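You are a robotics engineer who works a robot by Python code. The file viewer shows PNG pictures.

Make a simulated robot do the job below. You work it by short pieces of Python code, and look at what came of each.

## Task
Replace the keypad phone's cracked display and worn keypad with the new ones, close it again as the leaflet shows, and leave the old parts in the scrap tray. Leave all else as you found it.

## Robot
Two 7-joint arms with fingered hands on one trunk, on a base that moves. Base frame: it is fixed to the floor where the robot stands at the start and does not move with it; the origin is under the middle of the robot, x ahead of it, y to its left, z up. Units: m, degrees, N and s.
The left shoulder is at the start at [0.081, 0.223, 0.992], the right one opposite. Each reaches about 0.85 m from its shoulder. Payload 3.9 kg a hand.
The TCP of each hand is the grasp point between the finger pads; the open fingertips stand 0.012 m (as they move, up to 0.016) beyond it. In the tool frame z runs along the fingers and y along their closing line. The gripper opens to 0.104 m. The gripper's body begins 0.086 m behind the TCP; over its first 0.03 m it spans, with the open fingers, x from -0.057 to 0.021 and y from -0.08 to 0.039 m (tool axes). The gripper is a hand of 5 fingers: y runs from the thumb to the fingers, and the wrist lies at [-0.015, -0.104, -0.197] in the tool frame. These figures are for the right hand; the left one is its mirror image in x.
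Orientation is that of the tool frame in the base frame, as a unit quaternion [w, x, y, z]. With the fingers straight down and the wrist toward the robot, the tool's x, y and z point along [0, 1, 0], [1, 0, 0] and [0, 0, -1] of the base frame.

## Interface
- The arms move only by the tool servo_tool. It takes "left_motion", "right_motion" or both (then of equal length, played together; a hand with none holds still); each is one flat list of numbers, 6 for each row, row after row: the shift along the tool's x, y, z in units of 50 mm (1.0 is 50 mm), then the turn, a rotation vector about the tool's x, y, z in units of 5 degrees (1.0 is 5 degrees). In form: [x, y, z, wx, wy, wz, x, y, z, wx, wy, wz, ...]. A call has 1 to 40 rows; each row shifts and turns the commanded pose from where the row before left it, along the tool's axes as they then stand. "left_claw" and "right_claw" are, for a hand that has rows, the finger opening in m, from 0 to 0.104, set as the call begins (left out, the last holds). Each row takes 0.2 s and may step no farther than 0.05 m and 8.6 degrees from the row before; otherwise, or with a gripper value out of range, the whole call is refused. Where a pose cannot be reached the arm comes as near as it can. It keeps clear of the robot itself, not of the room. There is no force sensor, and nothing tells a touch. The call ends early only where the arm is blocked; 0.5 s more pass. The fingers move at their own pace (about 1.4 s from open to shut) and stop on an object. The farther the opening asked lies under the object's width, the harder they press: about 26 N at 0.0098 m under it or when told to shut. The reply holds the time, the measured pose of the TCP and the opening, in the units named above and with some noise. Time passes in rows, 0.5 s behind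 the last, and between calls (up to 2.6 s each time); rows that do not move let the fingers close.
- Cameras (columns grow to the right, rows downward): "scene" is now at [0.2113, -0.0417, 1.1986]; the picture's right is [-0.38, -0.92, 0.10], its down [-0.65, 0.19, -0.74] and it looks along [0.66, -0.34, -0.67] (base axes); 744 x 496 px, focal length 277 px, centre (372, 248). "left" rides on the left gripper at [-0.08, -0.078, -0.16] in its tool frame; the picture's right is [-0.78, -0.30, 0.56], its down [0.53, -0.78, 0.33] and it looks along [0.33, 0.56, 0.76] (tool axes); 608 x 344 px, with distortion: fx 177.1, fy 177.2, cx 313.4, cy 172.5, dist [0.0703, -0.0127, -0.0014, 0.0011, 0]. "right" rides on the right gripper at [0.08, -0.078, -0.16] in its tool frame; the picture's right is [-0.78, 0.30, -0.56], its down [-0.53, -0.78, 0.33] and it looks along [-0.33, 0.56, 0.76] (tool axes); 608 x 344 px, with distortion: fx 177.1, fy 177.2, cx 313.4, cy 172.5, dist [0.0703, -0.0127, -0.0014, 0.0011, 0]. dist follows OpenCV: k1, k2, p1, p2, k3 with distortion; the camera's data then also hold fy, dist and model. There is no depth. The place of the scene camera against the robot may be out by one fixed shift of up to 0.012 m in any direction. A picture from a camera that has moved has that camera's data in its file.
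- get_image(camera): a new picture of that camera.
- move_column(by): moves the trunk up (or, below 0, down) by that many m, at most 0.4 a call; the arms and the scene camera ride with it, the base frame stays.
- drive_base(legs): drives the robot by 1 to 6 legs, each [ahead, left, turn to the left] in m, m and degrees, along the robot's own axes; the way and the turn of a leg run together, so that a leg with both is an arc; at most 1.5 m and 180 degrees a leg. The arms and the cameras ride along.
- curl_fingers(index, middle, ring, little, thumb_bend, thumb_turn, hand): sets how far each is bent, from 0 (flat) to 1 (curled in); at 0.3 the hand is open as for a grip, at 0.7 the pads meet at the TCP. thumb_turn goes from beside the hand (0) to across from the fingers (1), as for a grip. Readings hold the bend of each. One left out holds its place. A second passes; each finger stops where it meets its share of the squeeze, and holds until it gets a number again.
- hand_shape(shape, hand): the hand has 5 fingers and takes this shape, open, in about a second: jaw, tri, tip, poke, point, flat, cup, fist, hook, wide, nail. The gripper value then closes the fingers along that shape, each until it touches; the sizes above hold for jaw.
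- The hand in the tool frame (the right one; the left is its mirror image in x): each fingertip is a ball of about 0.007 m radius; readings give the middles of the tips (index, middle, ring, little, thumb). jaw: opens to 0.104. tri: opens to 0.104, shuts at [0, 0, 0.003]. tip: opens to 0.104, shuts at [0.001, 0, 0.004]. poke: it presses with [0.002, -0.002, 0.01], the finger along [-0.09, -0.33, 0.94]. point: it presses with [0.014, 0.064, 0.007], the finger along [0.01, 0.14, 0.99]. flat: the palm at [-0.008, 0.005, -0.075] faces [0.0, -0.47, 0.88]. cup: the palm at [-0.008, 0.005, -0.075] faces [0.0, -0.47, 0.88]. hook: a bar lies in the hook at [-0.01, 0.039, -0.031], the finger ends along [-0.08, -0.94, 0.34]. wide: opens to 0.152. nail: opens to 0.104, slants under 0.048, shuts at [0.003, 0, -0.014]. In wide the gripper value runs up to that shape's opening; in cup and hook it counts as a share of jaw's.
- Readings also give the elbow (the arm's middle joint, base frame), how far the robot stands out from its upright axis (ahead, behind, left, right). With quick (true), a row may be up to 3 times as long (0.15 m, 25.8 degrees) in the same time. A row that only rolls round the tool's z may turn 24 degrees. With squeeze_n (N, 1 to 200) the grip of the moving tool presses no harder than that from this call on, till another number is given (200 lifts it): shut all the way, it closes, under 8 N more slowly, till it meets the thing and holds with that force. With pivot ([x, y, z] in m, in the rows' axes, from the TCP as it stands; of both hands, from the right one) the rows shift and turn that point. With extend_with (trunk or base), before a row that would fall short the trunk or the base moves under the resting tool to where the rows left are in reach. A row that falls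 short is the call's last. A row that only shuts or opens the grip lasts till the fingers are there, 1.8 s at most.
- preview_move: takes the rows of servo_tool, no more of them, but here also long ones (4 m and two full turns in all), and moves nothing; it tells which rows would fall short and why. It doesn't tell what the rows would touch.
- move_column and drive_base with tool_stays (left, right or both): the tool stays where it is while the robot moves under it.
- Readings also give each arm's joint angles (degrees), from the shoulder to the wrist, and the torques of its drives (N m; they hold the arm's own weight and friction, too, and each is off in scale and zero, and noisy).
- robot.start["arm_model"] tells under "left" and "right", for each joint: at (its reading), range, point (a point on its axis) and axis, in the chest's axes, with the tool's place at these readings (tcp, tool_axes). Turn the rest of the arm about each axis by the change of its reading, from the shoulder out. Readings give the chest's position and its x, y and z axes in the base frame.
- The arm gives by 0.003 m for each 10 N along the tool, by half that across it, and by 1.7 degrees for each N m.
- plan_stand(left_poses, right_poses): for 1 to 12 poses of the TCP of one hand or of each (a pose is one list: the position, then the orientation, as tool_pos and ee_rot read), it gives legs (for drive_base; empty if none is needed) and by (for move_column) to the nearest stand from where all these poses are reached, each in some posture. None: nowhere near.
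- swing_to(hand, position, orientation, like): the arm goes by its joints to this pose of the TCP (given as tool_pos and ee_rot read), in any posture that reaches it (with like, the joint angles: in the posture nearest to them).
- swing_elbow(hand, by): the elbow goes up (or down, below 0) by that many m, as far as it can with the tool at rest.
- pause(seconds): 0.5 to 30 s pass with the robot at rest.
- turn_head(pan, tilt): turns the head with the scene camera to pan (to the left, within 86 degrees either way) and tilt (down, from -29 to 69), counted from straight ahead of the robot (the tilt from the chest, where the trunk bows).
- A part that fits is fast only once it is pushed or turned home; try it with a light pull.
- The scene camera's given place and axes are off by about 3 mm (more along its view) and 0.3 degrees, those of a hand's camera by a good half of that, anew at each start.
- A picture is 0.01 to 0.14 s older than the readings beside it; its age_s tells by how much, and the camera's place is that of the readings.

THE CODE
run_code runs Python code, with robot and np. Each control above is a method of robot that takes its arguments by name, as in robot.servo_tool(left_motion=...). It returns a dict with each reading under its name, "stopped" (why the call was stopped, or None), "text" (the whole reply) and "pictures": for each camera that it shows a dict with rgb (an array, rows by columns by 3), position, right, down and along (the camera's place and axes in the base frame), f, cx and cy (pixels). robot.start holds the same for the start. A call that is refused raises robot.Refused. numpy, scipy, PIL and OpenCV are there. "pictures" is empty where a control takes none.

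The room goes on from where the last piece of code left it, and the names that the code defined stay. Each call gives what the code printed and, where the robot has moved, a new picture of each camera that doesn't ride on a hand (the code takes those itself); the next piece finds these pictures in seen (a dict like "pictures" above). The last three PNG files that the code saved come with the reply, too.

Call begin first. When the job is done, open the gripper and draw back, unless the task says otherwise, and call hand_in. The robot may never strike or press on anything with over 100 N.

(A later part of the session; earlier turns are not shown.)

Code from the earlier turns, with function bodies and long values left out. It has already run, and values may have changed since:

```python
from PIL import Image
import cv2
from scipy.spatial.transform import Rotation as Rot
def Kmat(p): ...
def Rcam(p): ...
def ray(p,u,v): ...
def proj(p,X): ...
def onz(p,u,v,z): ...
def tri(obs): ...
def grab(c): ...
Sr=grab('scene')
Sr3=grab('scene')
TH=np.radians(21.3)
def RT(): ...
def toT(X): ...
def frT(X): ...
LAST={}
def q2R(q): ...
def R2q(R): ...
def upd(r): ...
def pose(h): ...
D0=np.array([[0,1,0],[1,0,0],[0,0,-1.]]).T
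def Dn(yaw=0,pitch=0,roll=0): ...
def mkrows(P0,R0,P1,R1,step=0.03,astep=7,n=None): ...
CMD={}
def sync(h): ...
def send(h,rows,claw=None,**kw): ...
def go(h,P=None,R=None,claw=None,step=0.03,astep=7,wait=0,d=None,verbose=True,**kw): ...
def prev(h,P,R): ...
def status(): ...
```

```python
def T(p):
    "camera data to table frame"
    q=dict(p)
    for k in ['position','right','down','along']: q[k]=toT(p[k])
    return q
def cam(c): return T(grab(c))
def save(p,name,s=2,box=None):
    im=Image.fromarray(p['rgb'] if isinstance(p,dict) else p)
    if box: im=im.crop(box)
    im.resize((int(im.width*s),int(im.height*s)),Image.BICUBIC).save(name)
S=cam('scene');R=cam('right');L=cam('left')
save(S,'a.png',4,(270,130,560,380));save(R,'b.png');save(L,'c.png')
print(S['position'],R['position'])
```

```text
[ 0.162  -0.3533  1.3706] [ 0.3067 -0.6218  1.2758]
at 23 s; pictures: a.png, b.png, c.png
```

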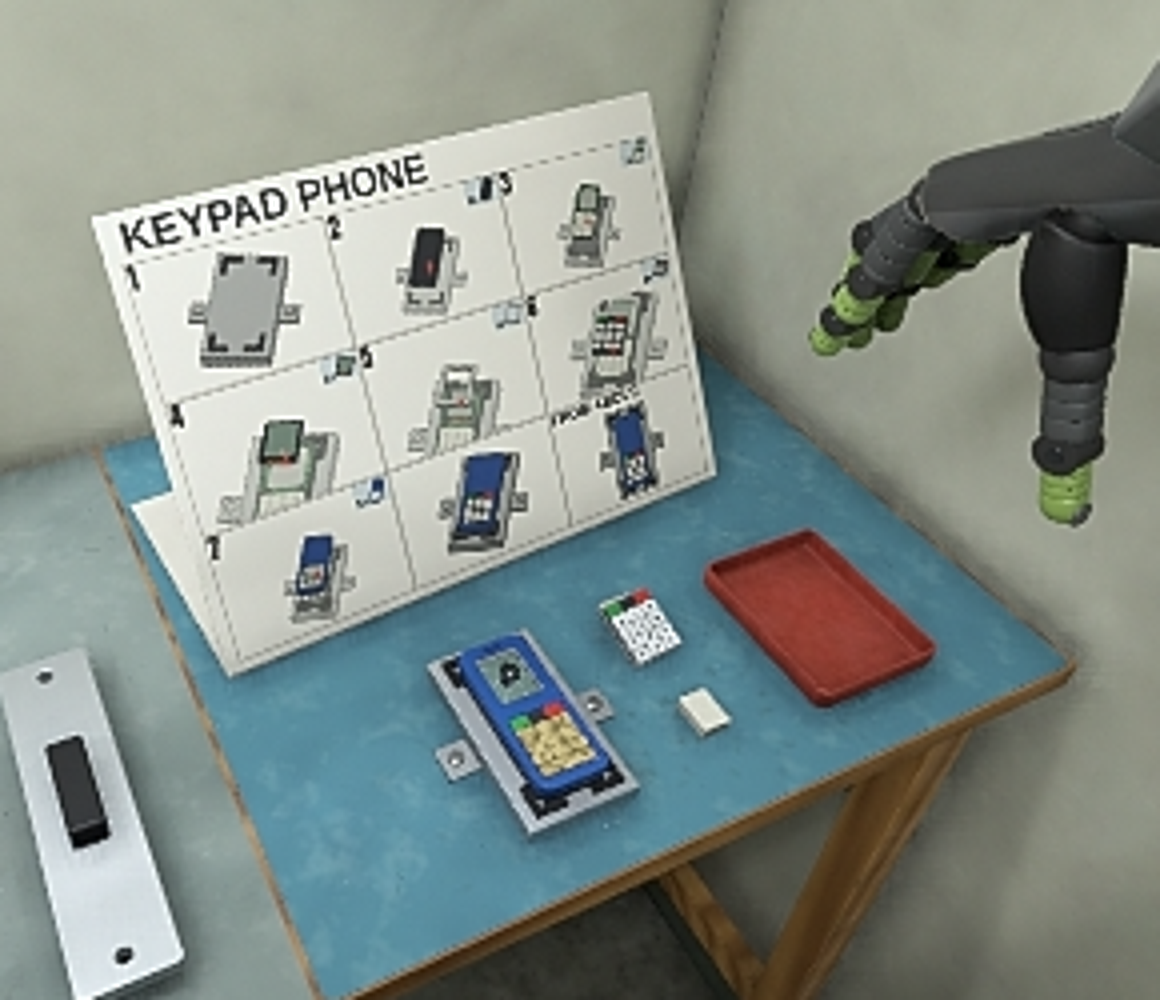

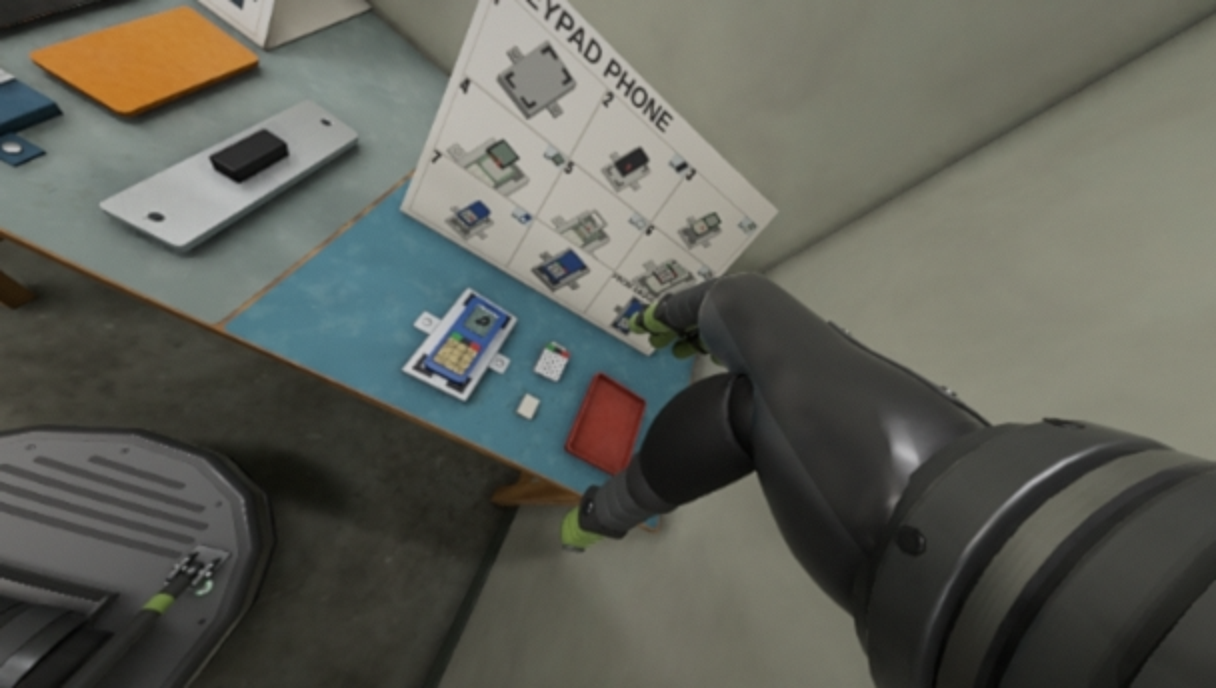

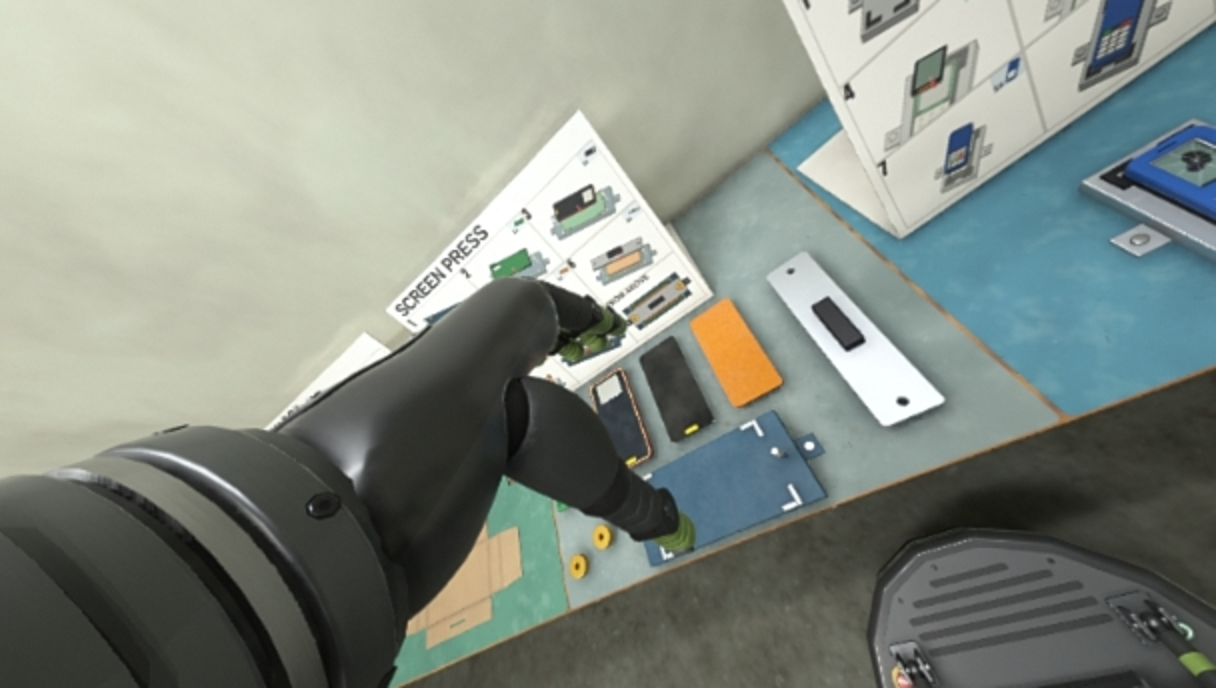

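```python
def sp(u,v): return (S,270+u/4-0.375,130+v/4-0.375)
def h2(p,u,v): return (p,u/2-0.25,v/2-0.25)
LBL,e=tri([sp(231,676),h2(R,402,208),h2(L,899,238)]);print(LBL,e)
LBR,e=tri([sp(716,474),h2(R,650,354)]);print(LBR,e)
LTR,e=tri([sp(646,93),h2(R,778,211)]);print(LTR,e)
print('tab',tri([sp(456,760),h2(R,427,322),h2(L,1139,239)]))
print('tabR',tri([sp(593,706),h2(R,499,363)]))
print('white',tri([sp(704,708),h2(R,528,405)]))
print('keypad',tri([sp(643,628),h2(R,552,363)]))
print('matcorner',tri([h2(L,1065,416),h2(R,222,326)]))
```

```text
[ 0.6243 -0.4582  0.805 ] [0.0047, 0.0026, 0.0029]
[ 0.6828 -0.8947  0.7746] [0.0015, 0.0015]
[ 0.8264 -0.8722  1.0518] [0.0042, 0.0042]
tab (array([ 0.5046, -0.5628,  0.8053]), [0.0049, 0.0012, 0.0038])
tabR (array([ 0.5106, -0.6629,  0.7907]), [0.0002, 0.0002])
white (array([ 0.4758, -0.7243,  0.7965]), [0.0005, 0.0005])
keypad (array([ 0.5499, -0.7279,  0.7955]), [0.0002, 0.0002])
matcorner (array([ 0.405 , -0.4358,  0.8036]), [0.0001, 0.0001])
at 23 s; pictures: none, as the robot has not moved
```

```python
upd(robot.move_column(by=-0.13)); sync('left');sync('right')
upd(robot.hand_shape(shape='fist',hand='right')); sync('right')
go('right',[0.57,-0.69,0.96],Dn(30),step=0.03)
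status()
R=cam('right');save(R,'b.png')
```

```text
right at [ 0.5711 -0.6896  0.9621] err mm [1.1 0.4 2.1] deg [ 0.4 -0.2 -0.1] gap 0.0001
robot x, y, heading [0.1687, -0.2667, 21.1]
stands out [0.565, 0.434, 0.475, 0.592]
trunk travel left (down, up) [-0.144, 0.247]
left_joint angles [115.2, 36.5, -65.3, 131.8, -98.8, 109.9, -90.6]
right_joint angles [-6.5, 114.6, 25.1, 98.3, 123.2, -54.5, -15.4]
left [ 0.4607 -0.2104  0.9797] elbow [0.3981 0.0882 1.088 ]
right [ 0.5711 -0.6896  0.9621] elbow [ 0.1923 -0.8268  1.1498]
at 29 s; pictures: scene, b.png
```

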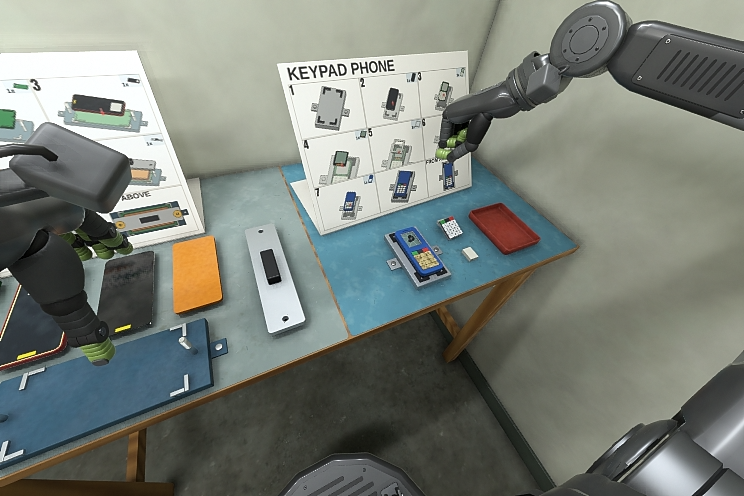

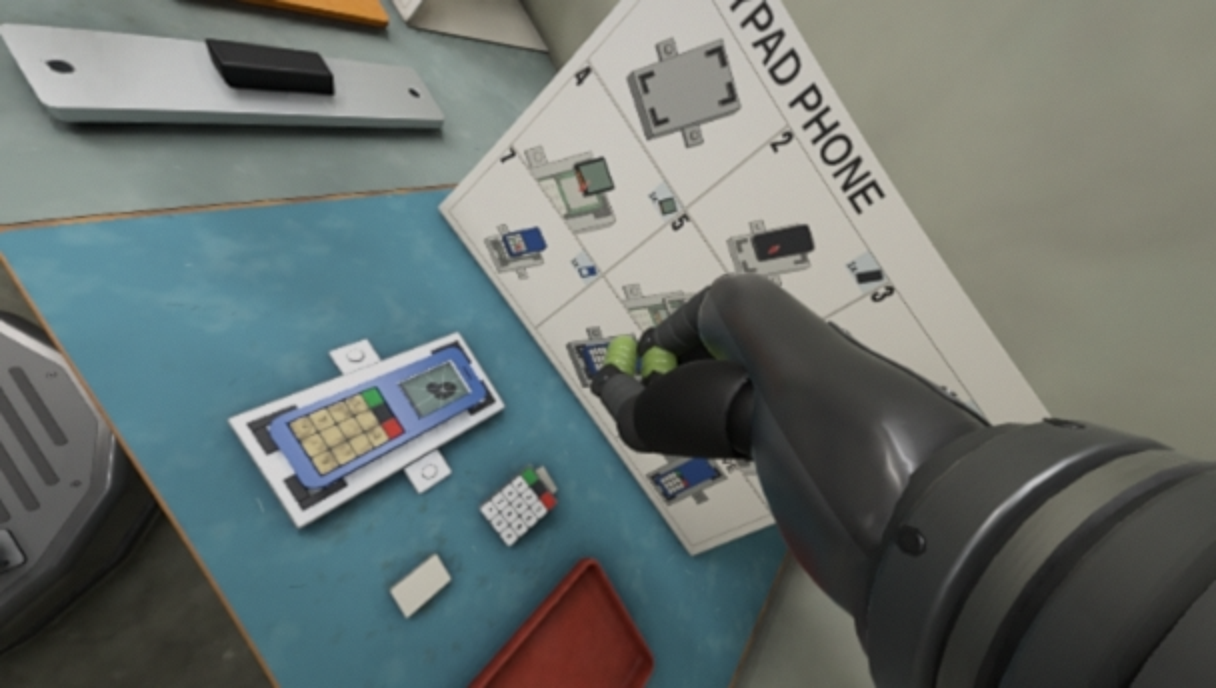

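```python
def camavg(c,n=4):
    ps=[cam(c) for i in range(n)]
    p=dict(ps[-1]); p['rgb']=np.mean([q['rgb'].astype(float) for q in ps],0).round().astype(np.uint8)
    for k in ['position','right','down','along']: p[k]=np.mean([q[k] for q in ps],0)
    return p
def rect(p,O,ex,ey,w,h,res):
    "picture of the plane: O top-left, ex to the right, ey down; w,h in m"
    nx,ny=int(w/res),int(h/res)
    gx,gy=np.meshgrid(np.arange(nx)*res,np.arange(ny)*res)
    X=np.array(O)+gx.reshape(-1,1)*np.array(ex)+gy.reshape(-1,1)*np.array(ey)
    uv=proj(p,X).astype(np.float32)
    return cv2.remap(p['rgb'],uv[:,0].reshape(ny,nx),uv[:,1].reshape(ny,nx),cv2.INTER_CUBIC)
S2=camavg('scene');R2=camavg('right')
save(S2,'a.png',5,(270,40,490,245))
print(tri([(S2,320,235),h2(R2,440,207),h2(L,899,238),h2(R,402,208)]) if 0 else '')
print(tri([(S2,320,235),h2(R2,440,207)]))
print(tri([(S2,470.5,187),h2(R2,692,555)]))
print(tri([(S2,467,51),(S,270+646/4,130+93/4),(T(robot.start['pictures']['scene']),405,66)]))
print(tri([(S2,277,64),(S,270+92/4,130+217/4)]))
```

```text
(array([ 0.629 , -0.4542,  0.7944]), [0.0024, 0.0024])
(array([ 0.6848, -0.9069,  0.7651]), [0.0013, 0.0013])
(array([ 0.803 , -0.8563,  1.0565]), [0.0014, 0.0008, 0.0008])
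(array([ 0.784 , -0.4461,  1.0512]), [0.0001, 0.0001])
at 29 s; pictures: a.png
```

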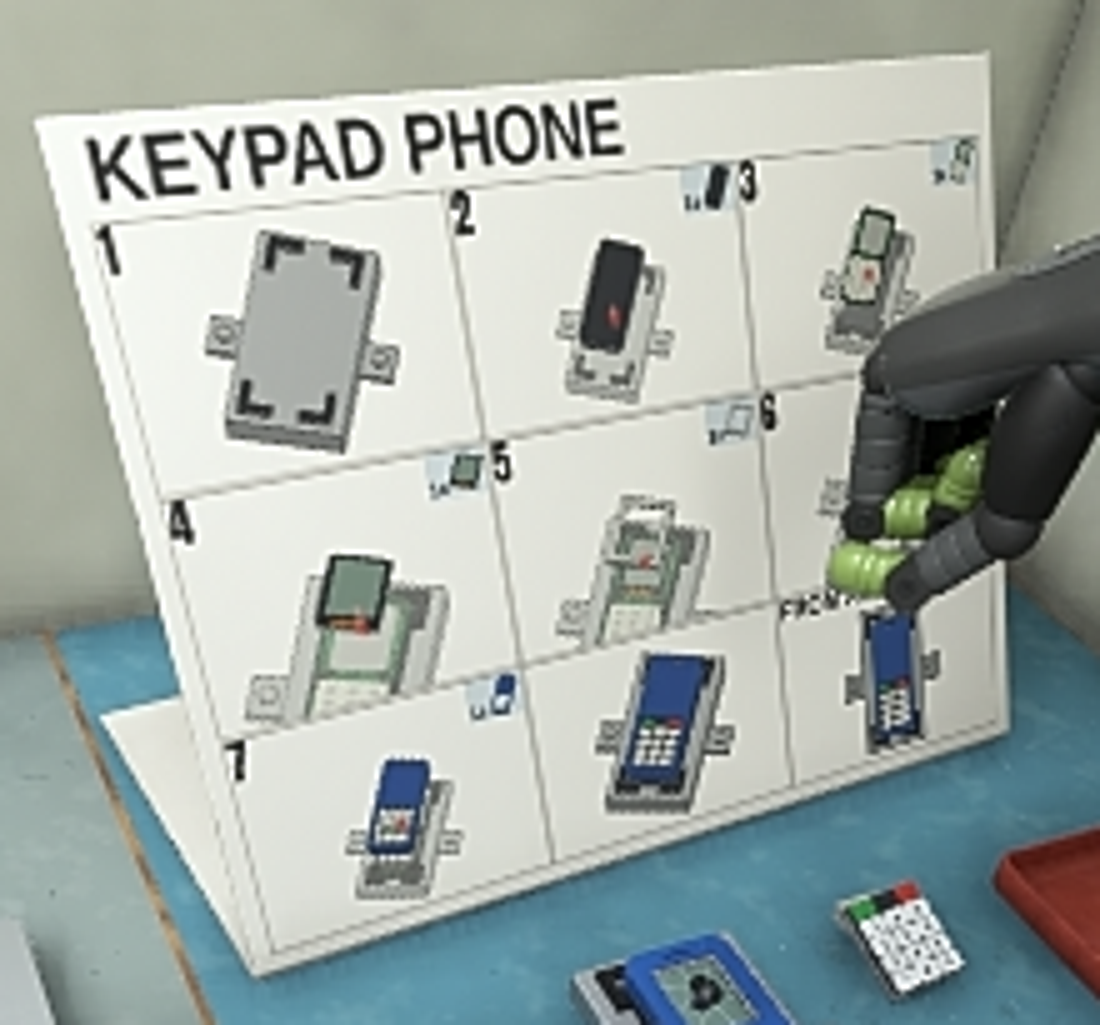

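```python
LO=np.array([0.784,-0.446,1.054]); Lex=np.array([0.04,-1,0.]);Lex/=np.linalg.norm(Lex)
Ley=np.array([0.625,-0.457,0.80])-LO; Ley-=Lex*(Ley@Lex); Ley/=np.linalg.norm(Ley); Ln=np.cross(Ley,Lex); print(Ln)
def lp(a,b,d): return LO+a*Lex+b*Ley+d*Ln
Rl=Dn(0,40)
P=lp(0.19,0.16,0.06);print(P)
go('right',P,Rl)
status()
V1=camavg('right');save(V1,'a.png')
Image.fromarray(rect(V1,LO,Lex,Ley,0.42,0.31,0.0003)).save('b.png')
```

```text
[-0.8465 -0.0339  0.5313]
[ 0.6559 -0.6413  0.9503]
right at [ 0.6574 -0.6392  0.9527] err mm [1.6 2.1 2.4] deg [ 0.3 -0.  -0. ] gap 0.0001
robot x, y, heading [0.1687, -0.2668, 21.1]
stands out [0.612, 0.433, 0.476, 0.607]
trunk travel left (down, up) [-0.144, 0.247]
left_joint angles [115.1, 36.5, -65.4, 131.8, -98.8, 109.9, -90.6]
right_joint angles [-28.6, 108.7, 37.7, 122.1, 16.3, -41.6, 92.9]
left [ 0.4616 -0.2118  0.9797] elbow [0.4011 0.0914 1.0836]
right [ 0.6574 -0.6392  0.9527] elbow [ 0.2168 -0.841   1.0939]
at 32 s; pictures: scene, a.png, b.png
```

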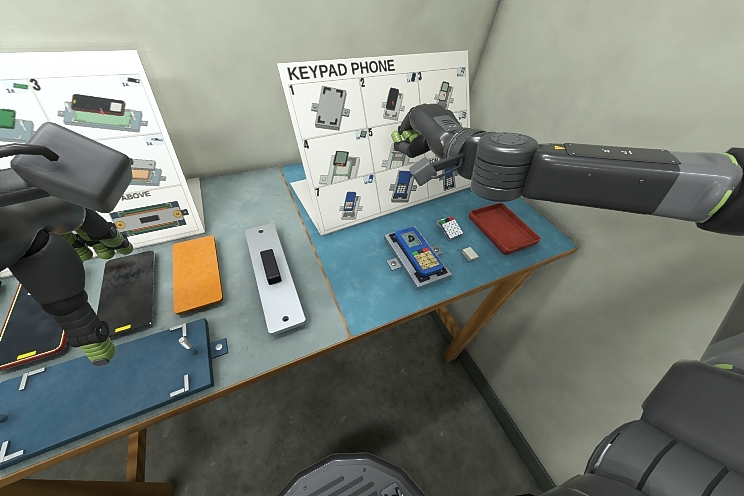

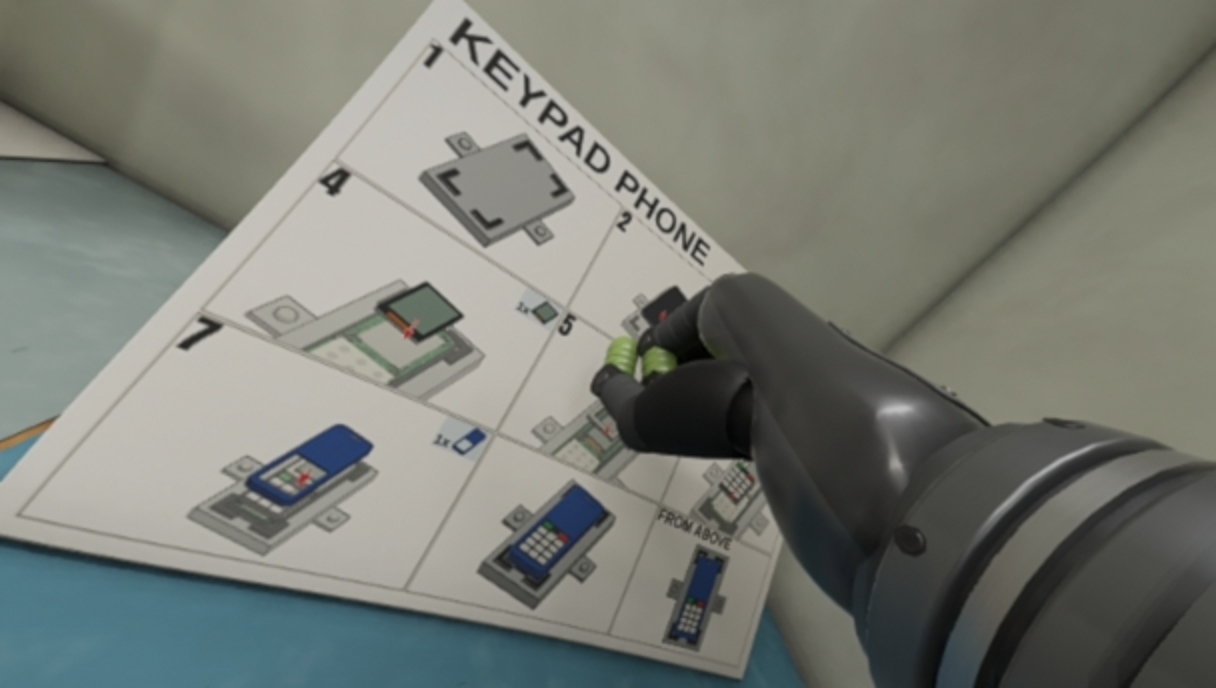

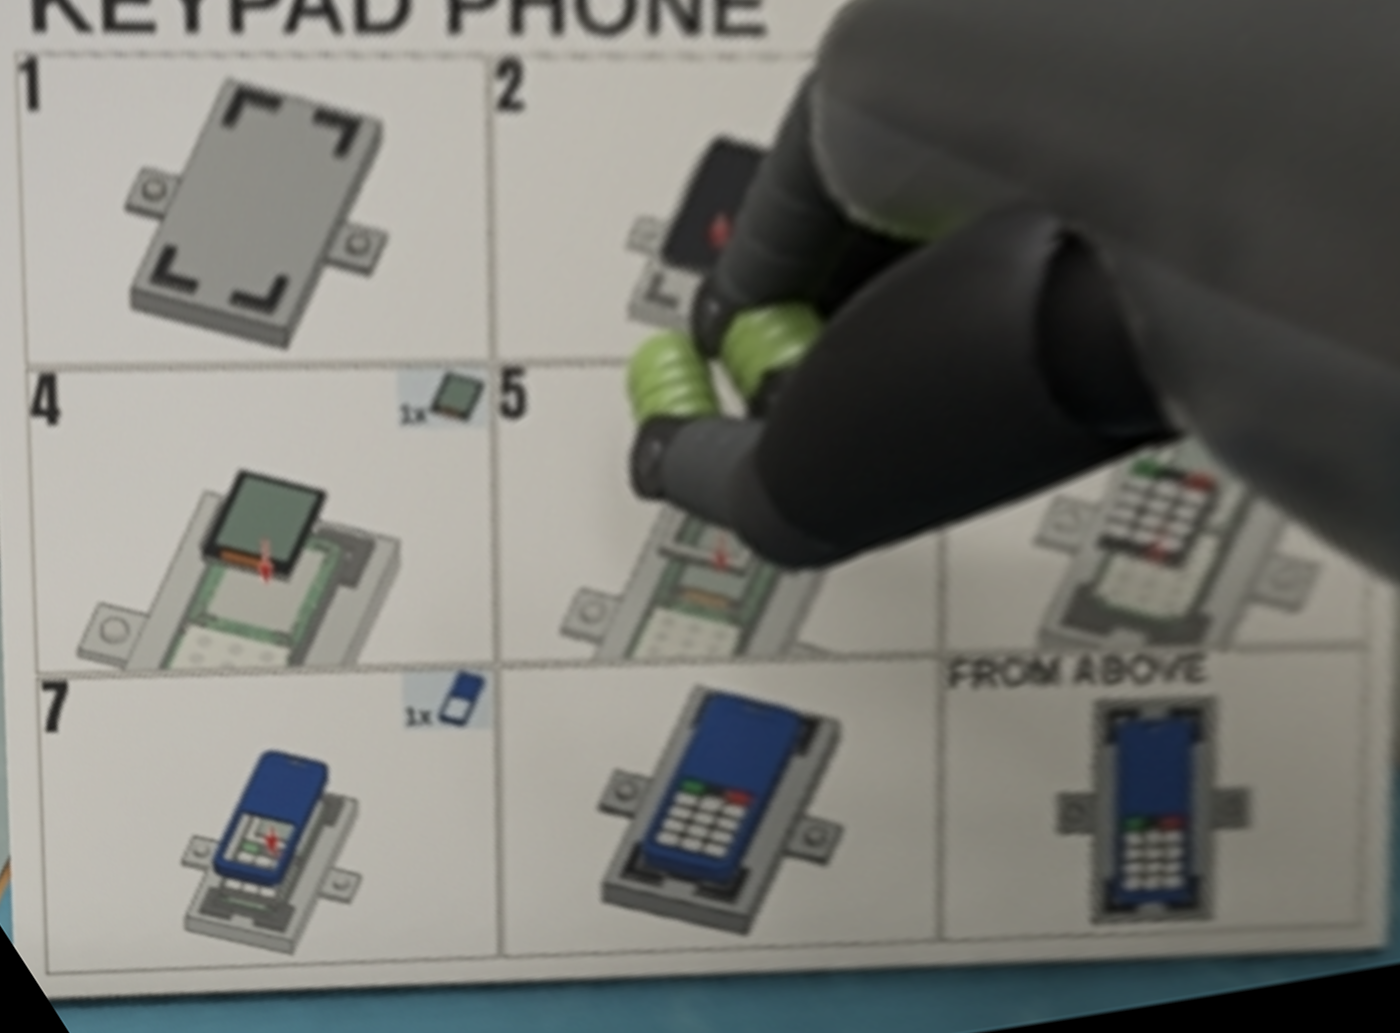

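```python
go('right',lp(0.30,0.09,0.06),Rl)
V2=camavg('right')
Image.fromarray(rect(V2,lp(0.13,0,0),Lex,Ley,0.29,0.22,0.00025)).save('a.png')
go('right',lp(0.40,0.08,0.06),Rl)
status()
V3=camavg('right')
Image.fromarray(rect(V3,lp(0.13,0,0),Lex,Ley,0.29,0.22,0.00025)).save('b.png')
```

```text
right at [ 0.6982 -0.7464  1.0109] err mm [0.7 3.3 1.3] deg [0.5 0.  0.2] gap 0.0001
right at [ 0.7063 -0.8491  1.0196] err mm [-0.4  0.3  1.5] deg [0.5 0.  0.2] gap 0.0001
robot x, y, heading [0.1687, -0.2667, 21.1]
stands out [0.663, 0.433, 0.476, 0.602]
trunk travel left (down, up) [-0.144, 0.247]
left_joint angles [115.1, 36.6, -65.4, 131.8, -98.8, 109.9, -90.6]
right_joint angles [-8.0, 123.6, -0.8, 82.0, 58.8, 8.4, 65.5]
left [ 0.4617 -0.2118  0.9795] elbow [0.3992 0.0888 1.0841]
right [ 0.7063 -0.8491  1.0196] elbow [ 0.211  -0.8086  1.1809]
at 34 s; pictures: scene, a.png, b.png
```

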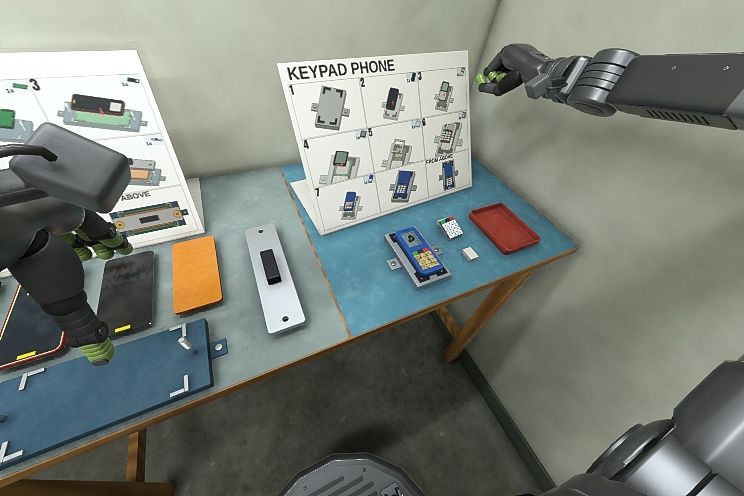

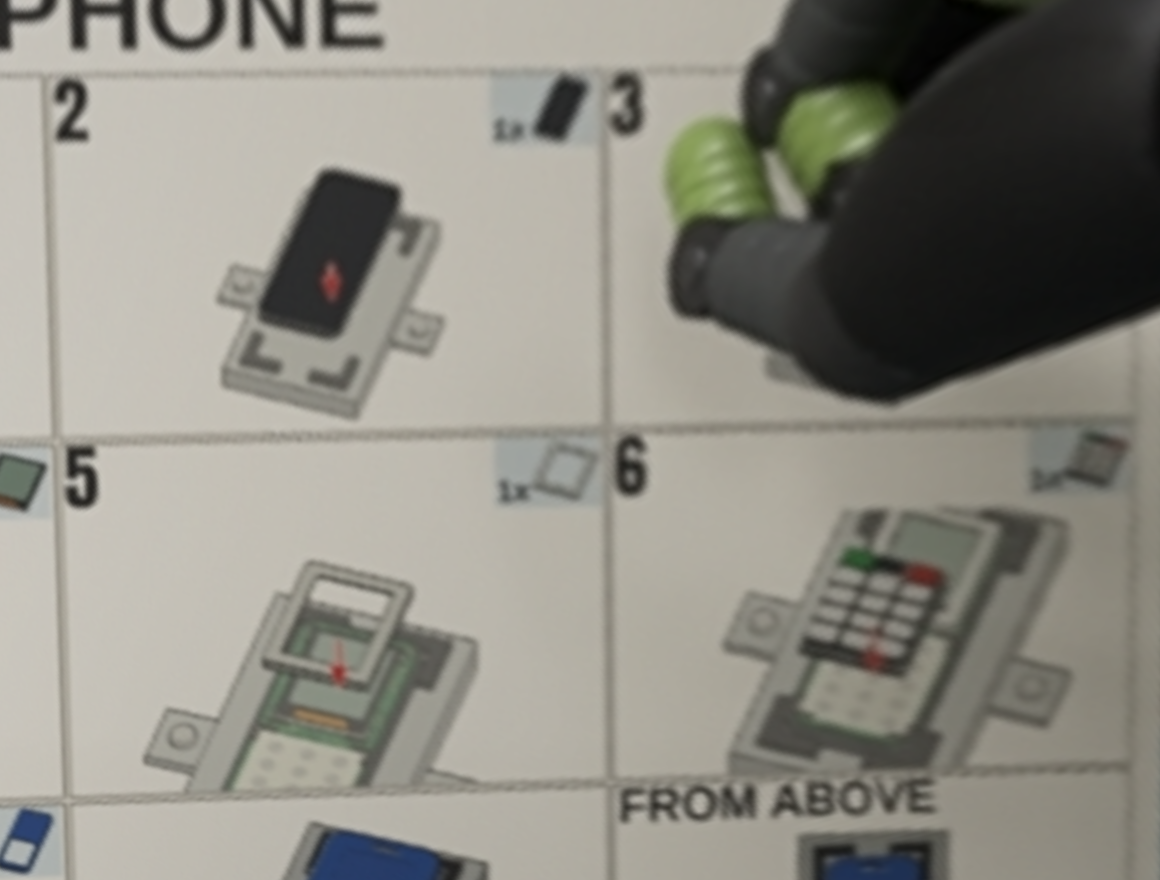

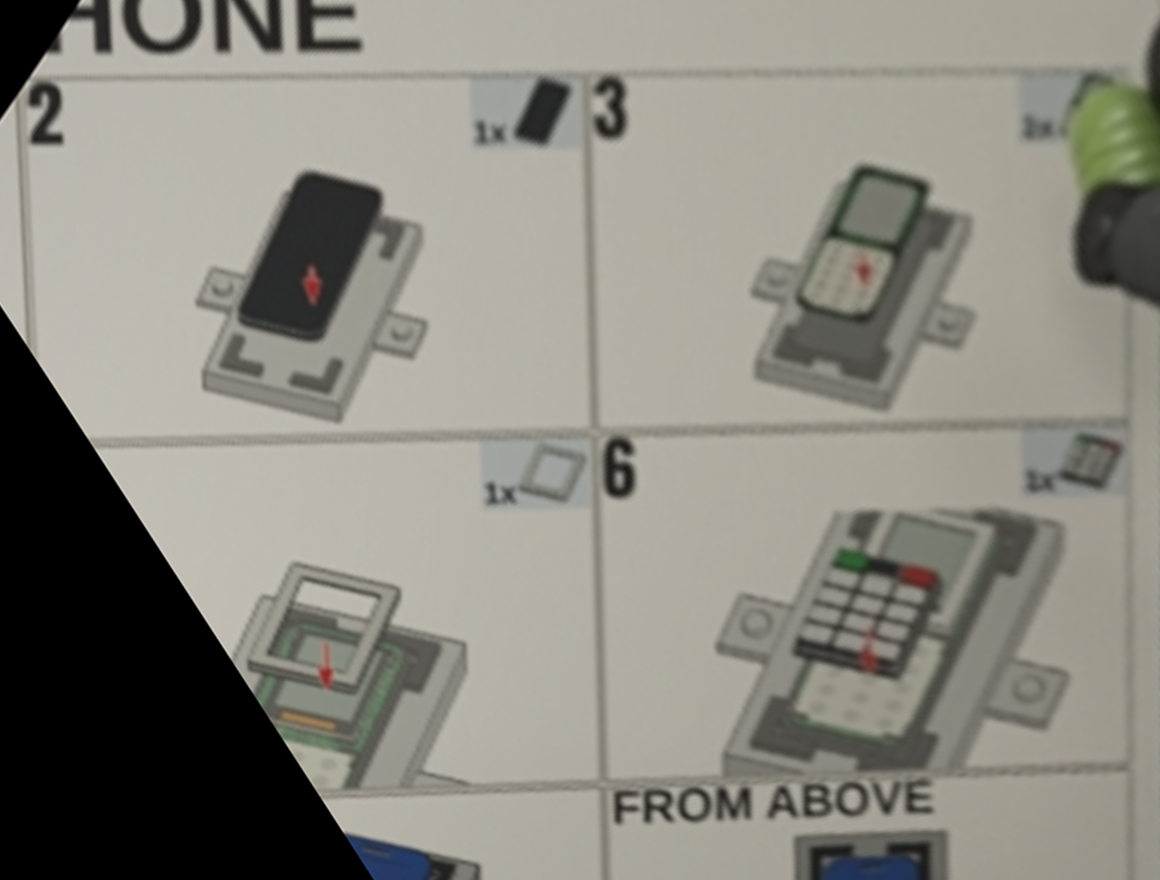

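```python
go('right',[0.60,-0.80,0.97],Dn(0,20))
go('right',[0.55,-0.73,0.86],Dn(0,0))
status()
A1=camavg('right');save(A1,'a.png')
def top(p,cu,cv,z,w=0.2,h=0.2,res=0.0002):
    "view from above: up is +u, left is +v"
    return rect(p,[cu+h/2,cv+w/2,z],[0,-1,0],[-1,0,0],w,h,res)
def grid(img,cu,cv,w,h,res,stepm=0.01,col=(255,255,0)):
    img=np.ascontiguousarray(img).copy(); ov=img.copy()
    us=np.arange(np.ceil((cu-h/2)/stepm),np.floor((cu+h/2)/stepm)+1)*stepm
    vs=np.arange(np.ceil((cv-w/2)/stepm),np.floor((cv+w/2)/stepm)+1)*stepm
    for u in us:
        y=int(round((cu+h/2-u)/res)); cv2.line(img,(0,y),(12,y),col,1); cv2.putText(img,'%.0f'%(u*1000),(14,y+4),0,0.4,col,1)
        for v in vs:
            x=int(round((cv+w/2-v)/res)); cv2.drawMarker(img,(x,y),col,cv2.MARKER_CROSS,5,1)
    for v in vs:
        x=int(round((cv+w/2-v)/res)); cv2.line(img,(x,0),(x,12),col,1); cv2.putText(img,'%.0f'%(v*1000),(x-18,24),0,0.4,col,1)
    return img
def topg(p,cu,cv,z,w=0.2,h=0.2,res=0.0002,name=None,g=0.01):
    im=top(p,cu,cv,z,w,h,res)
    if g: im=grid(im,cu,cv,w,h,res,g)
    if name: Image.fromarray(im).save(name)
    return im
topg(A1,0.51,-0.65,0.825,0.24,0.18,0.0002,'b.png');
```

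```text
right at [ 0.6012 -0.7983  0.9711] err mm [1.2 1.7 1.1] deg [ 0.3 -0.1  0.4] gap 0.0001
right at [ 0.5501 -0.7286  0.8634] err mm [0.1 1.4 3.4] deg [0.1 0.1 0.2] gap 0.0001
robot x, y, heading [0.1687, -0.2668, 21.1]
stands out [0.536, 0.434, 0.476, 0.484]
trunk travel left (down, up) [-0.144, 0.247]
left_joint angles [115.3, 36.4, -65.3, 131.7, -98.7, 110.0, -90.5]
right_joint angles [-4.4, 147.2, -19.4, 113.5, -13.4, 6.5, 155.4]
left [ 0.4617 -0.2117  0.9794] elbow [0.3983 0.0918 1.0877]
right [ 0.5501 -0.7286  0.8634] elbow [ 0.2266 -0.7166  1.2685]
at 37 s; pictures: scene, a.png, b.png
```

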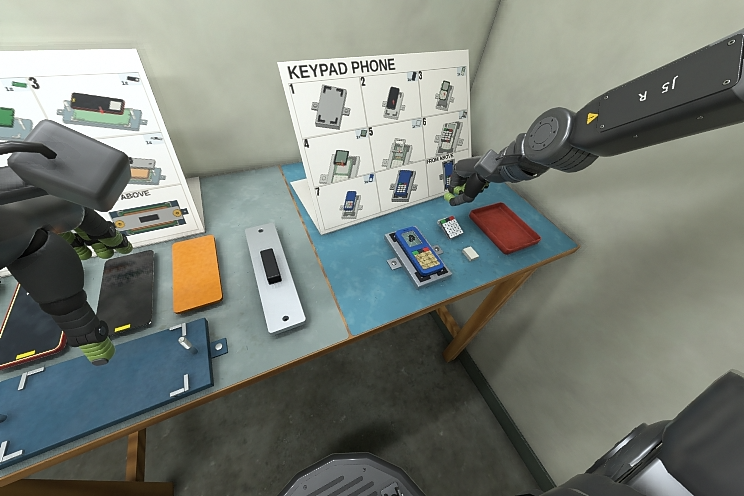

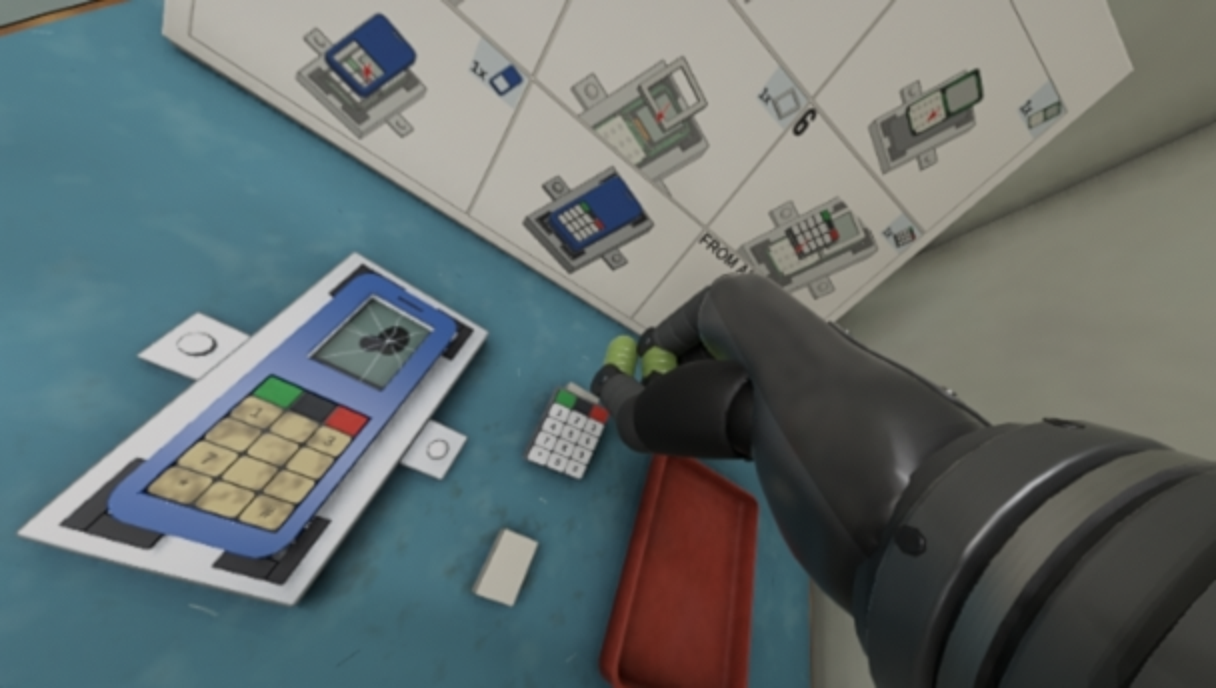

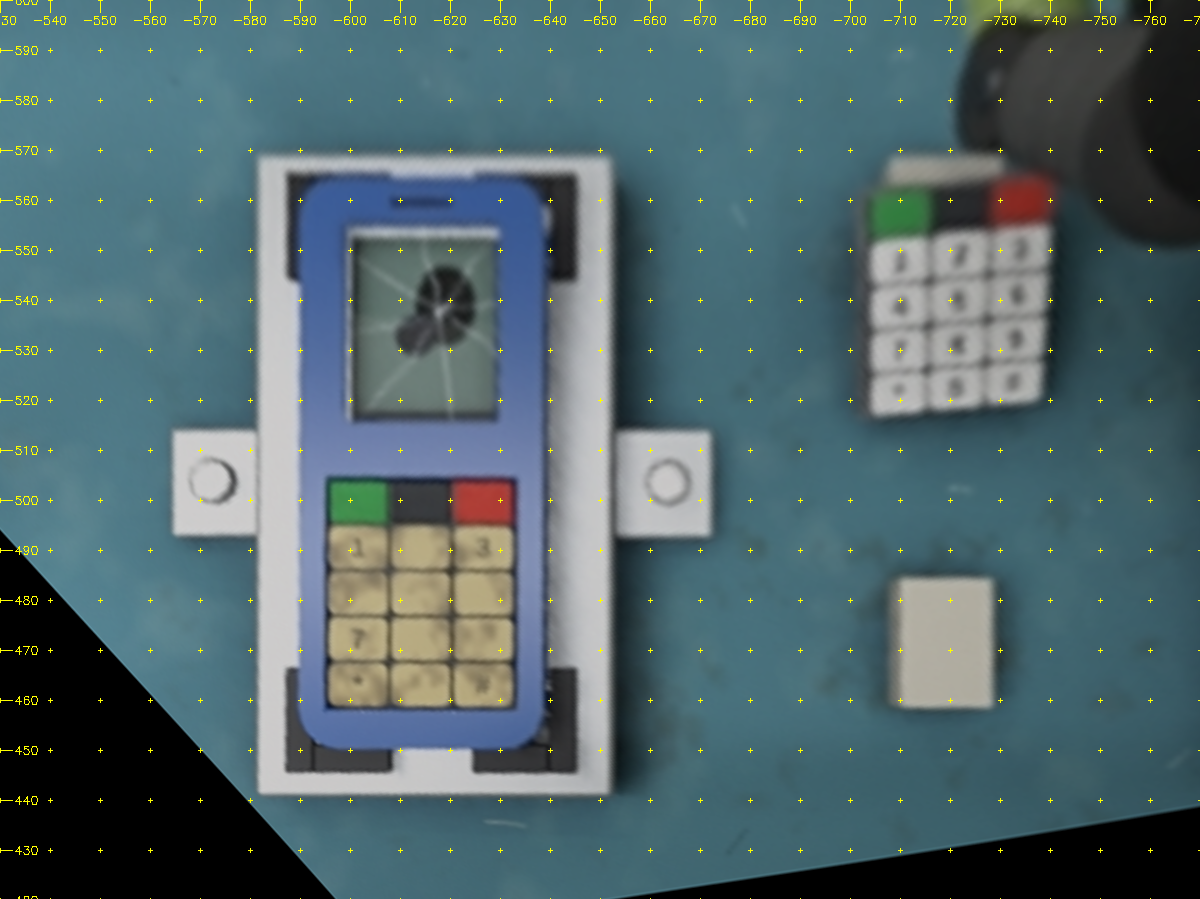

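```python
go('right',[0.55,-0.73,0.90],Dn(0,0))
go('right',[0.51,-0.71,0.87],Dn(0,30))
status()
A2=camavg('right');save(A2,'a.png',3,(0,60,400,344))
go('right',[0.53,-0.81,0.87],Dn(0,30))
A3=camavg('right');save(A3,'b.png',3,(0,60,400,344))
```

```text
right at [ 0.5503 -0.7284  0.9012] err mm [0.3 1.6 1.2] deg [ 0.2 -0.   0.2] gap 0.0001
right at [ 0.5101 -0.7075  0.8712] err mm [0.1 2.5 1.2] deg [ 0.2 -0.3  0.3] gap 0.0001
robot x, y, heading [0.1687, -0.2668, 21.1]
stands out [0.477, 0.434, 0.476, 0.567]
trunk travel left (down, up) [-0.144, 0.247]
left_joint angles [115.2, 36.5, -65.4, 131.6, -98.8, 109.9, -90.7]
right_joint angles [18.5, 127.7, -38.9, 137.1, -29.1, -32.2, 144.5]
left [ 0.4617 -0.2117  0.9792] elbow [0.4012 0.0908 1.0845]
right [ 0.5101 -0.7075  0.8712] elbow [ 0.1245 -0.8002  1.2048]
right at [ 0.5315 -0.8073  0.8725] err mm [1.5 2.7 2.5] deg [ 0.3 -0.2  0.3] gap 0.0001
at 41 s; pictures: scene, a.png, b.png
```

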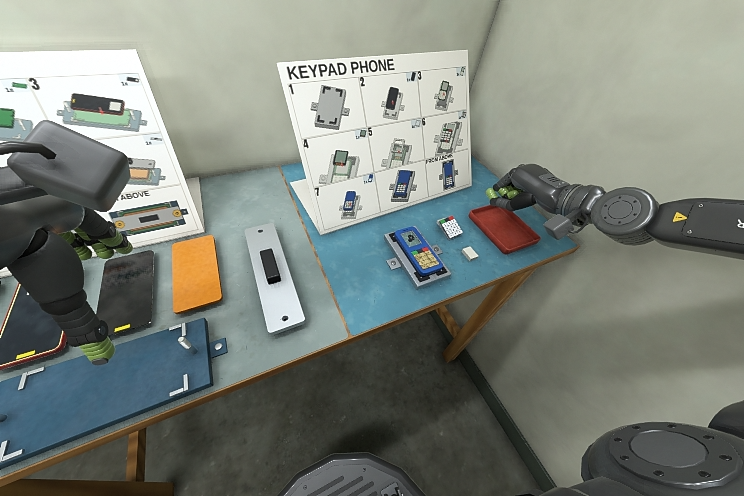

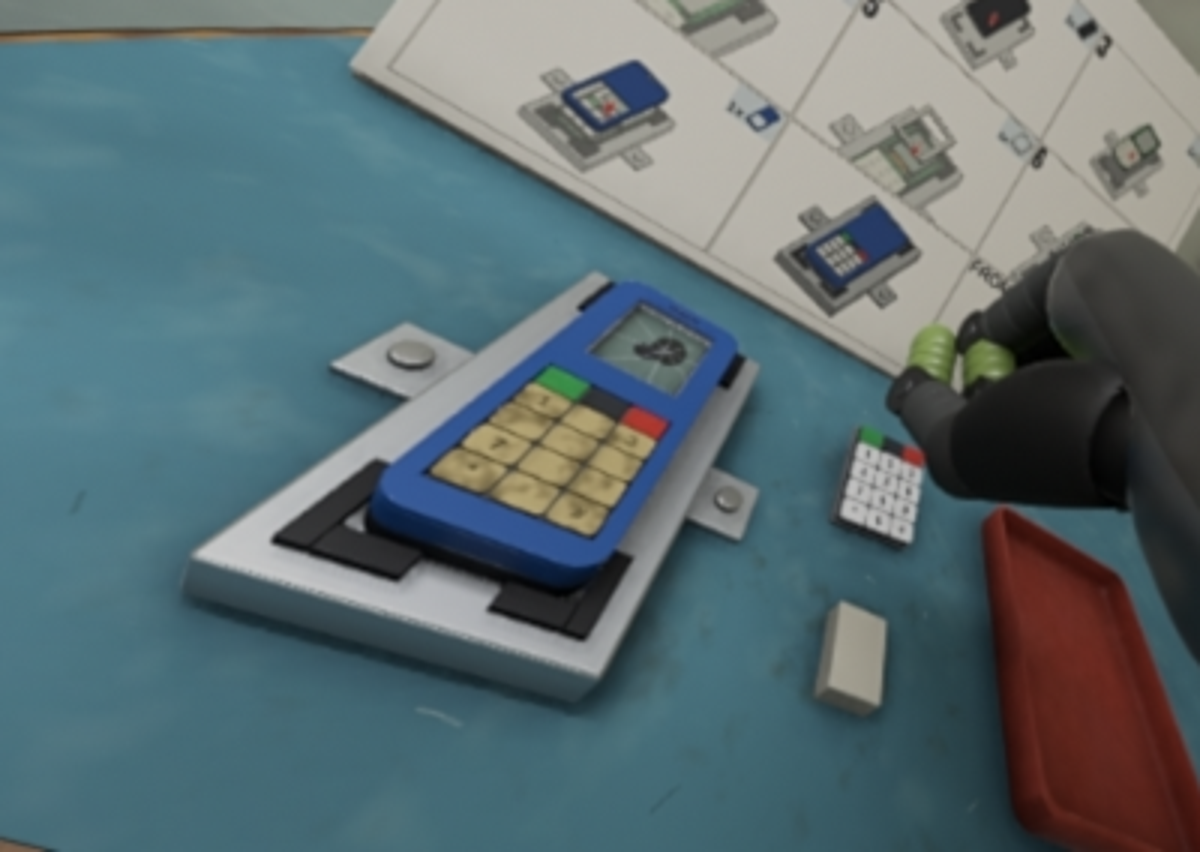

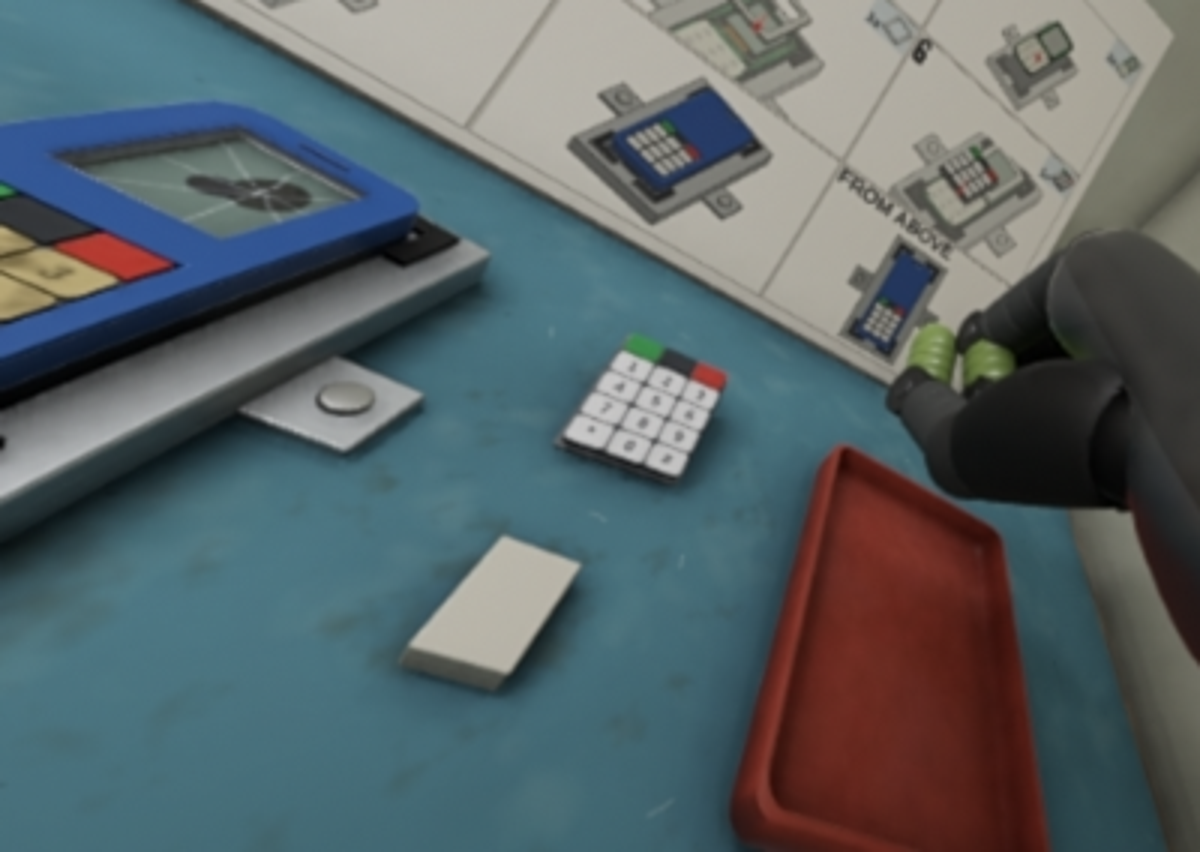

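```python
def ncc(a,b):
    a=a.astype(float);b=b.astype(float)
    a=a-cv2.GaussianBlur(a,(0,0),8); b=b-cv2.GaussianBlur(b,(0,0),8)
    return (a*b).sum()/np.sqrt((a*a).sum()*(b*b).sum()+1e-9)
def sweep(views,cu,cv,w,h,z0=0.79,z1=0.84,ref=0,dz=0.0005):
    out=[]
    for z in np.arange(z0,z1,dz):
        # keep the patch fixed in the reference view
        o=views[ref]['position']; c=np.array([cu,cv,sweep.zr]); c=o+(c-o)*(z-o[2])/(c[2]-o[2])
        ims=[top(p,c[0],c[1],z,w,h,0.0003) for p in views]
        out.append([z]+[ncc(ims[i],ims[j]) for i in range(len(ims)) for j in range(i)])
    out=np.array(out); k=out[:,1:].argmax(0)
    return [(round(out[kk,0],4),round(out[kk,1+i],2)) for i,kk in enumerate(k)]
sweep.zr=0.825
for n,a in dict(keys=(0.485,-0.615,0.035,0.04),crack=(0.537,-0.617,0.022,0.025),tabR=(0.503,-0.664,0.02,0.028),block=(0.471,-0.719,0.035,0.035),kp_top=(0.555,-0.722,0.035,0.015),kp_mid=(0.54,-0.722,0.035,0.015),kp_bot=(0.525,-0.722,0.035,0.015),scratch=(0.502,-0.722,0.02,0.015),mat=(0.49,-0.69,0.025,0.05)).items():
    print(n,[(float(x),float(y)) for x,y in sweep([A1,A2,A3],*a)])
```

```text
keys [(0.8275, 0.88), (0.827, 0.19), (0.8305, 0.27)]
crack [(0.8235, 0.88), (0.8245, 0.33), (0.8265, 0.88)]
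tabR [(0.8015, 0.76), (0.801, 0.59), (0.806, 0.87)]
block [(0.8065, 0.65), (0.806, 0.54), (0.811, 0.89)]
kp_top [(0.819, 0.77), (0.8185, 0.74), (0.823, 0.91)]
kp_mid [(0.8155, 0.33), (0.816, 0.35), (0.819, 0.69)]
kp_bot [(0.808, 0.47), (0.83, 0.29), (0.814, 0.68)]
scratch [(0.798, 0.56), (0.797, 0.7), (0.813, 0.91)]
mat [(0.798, 0.73), (0.7985, 0.54), (0.8025, 0.86)]
at 41 s; pictures: none, as the robot has not moved
```

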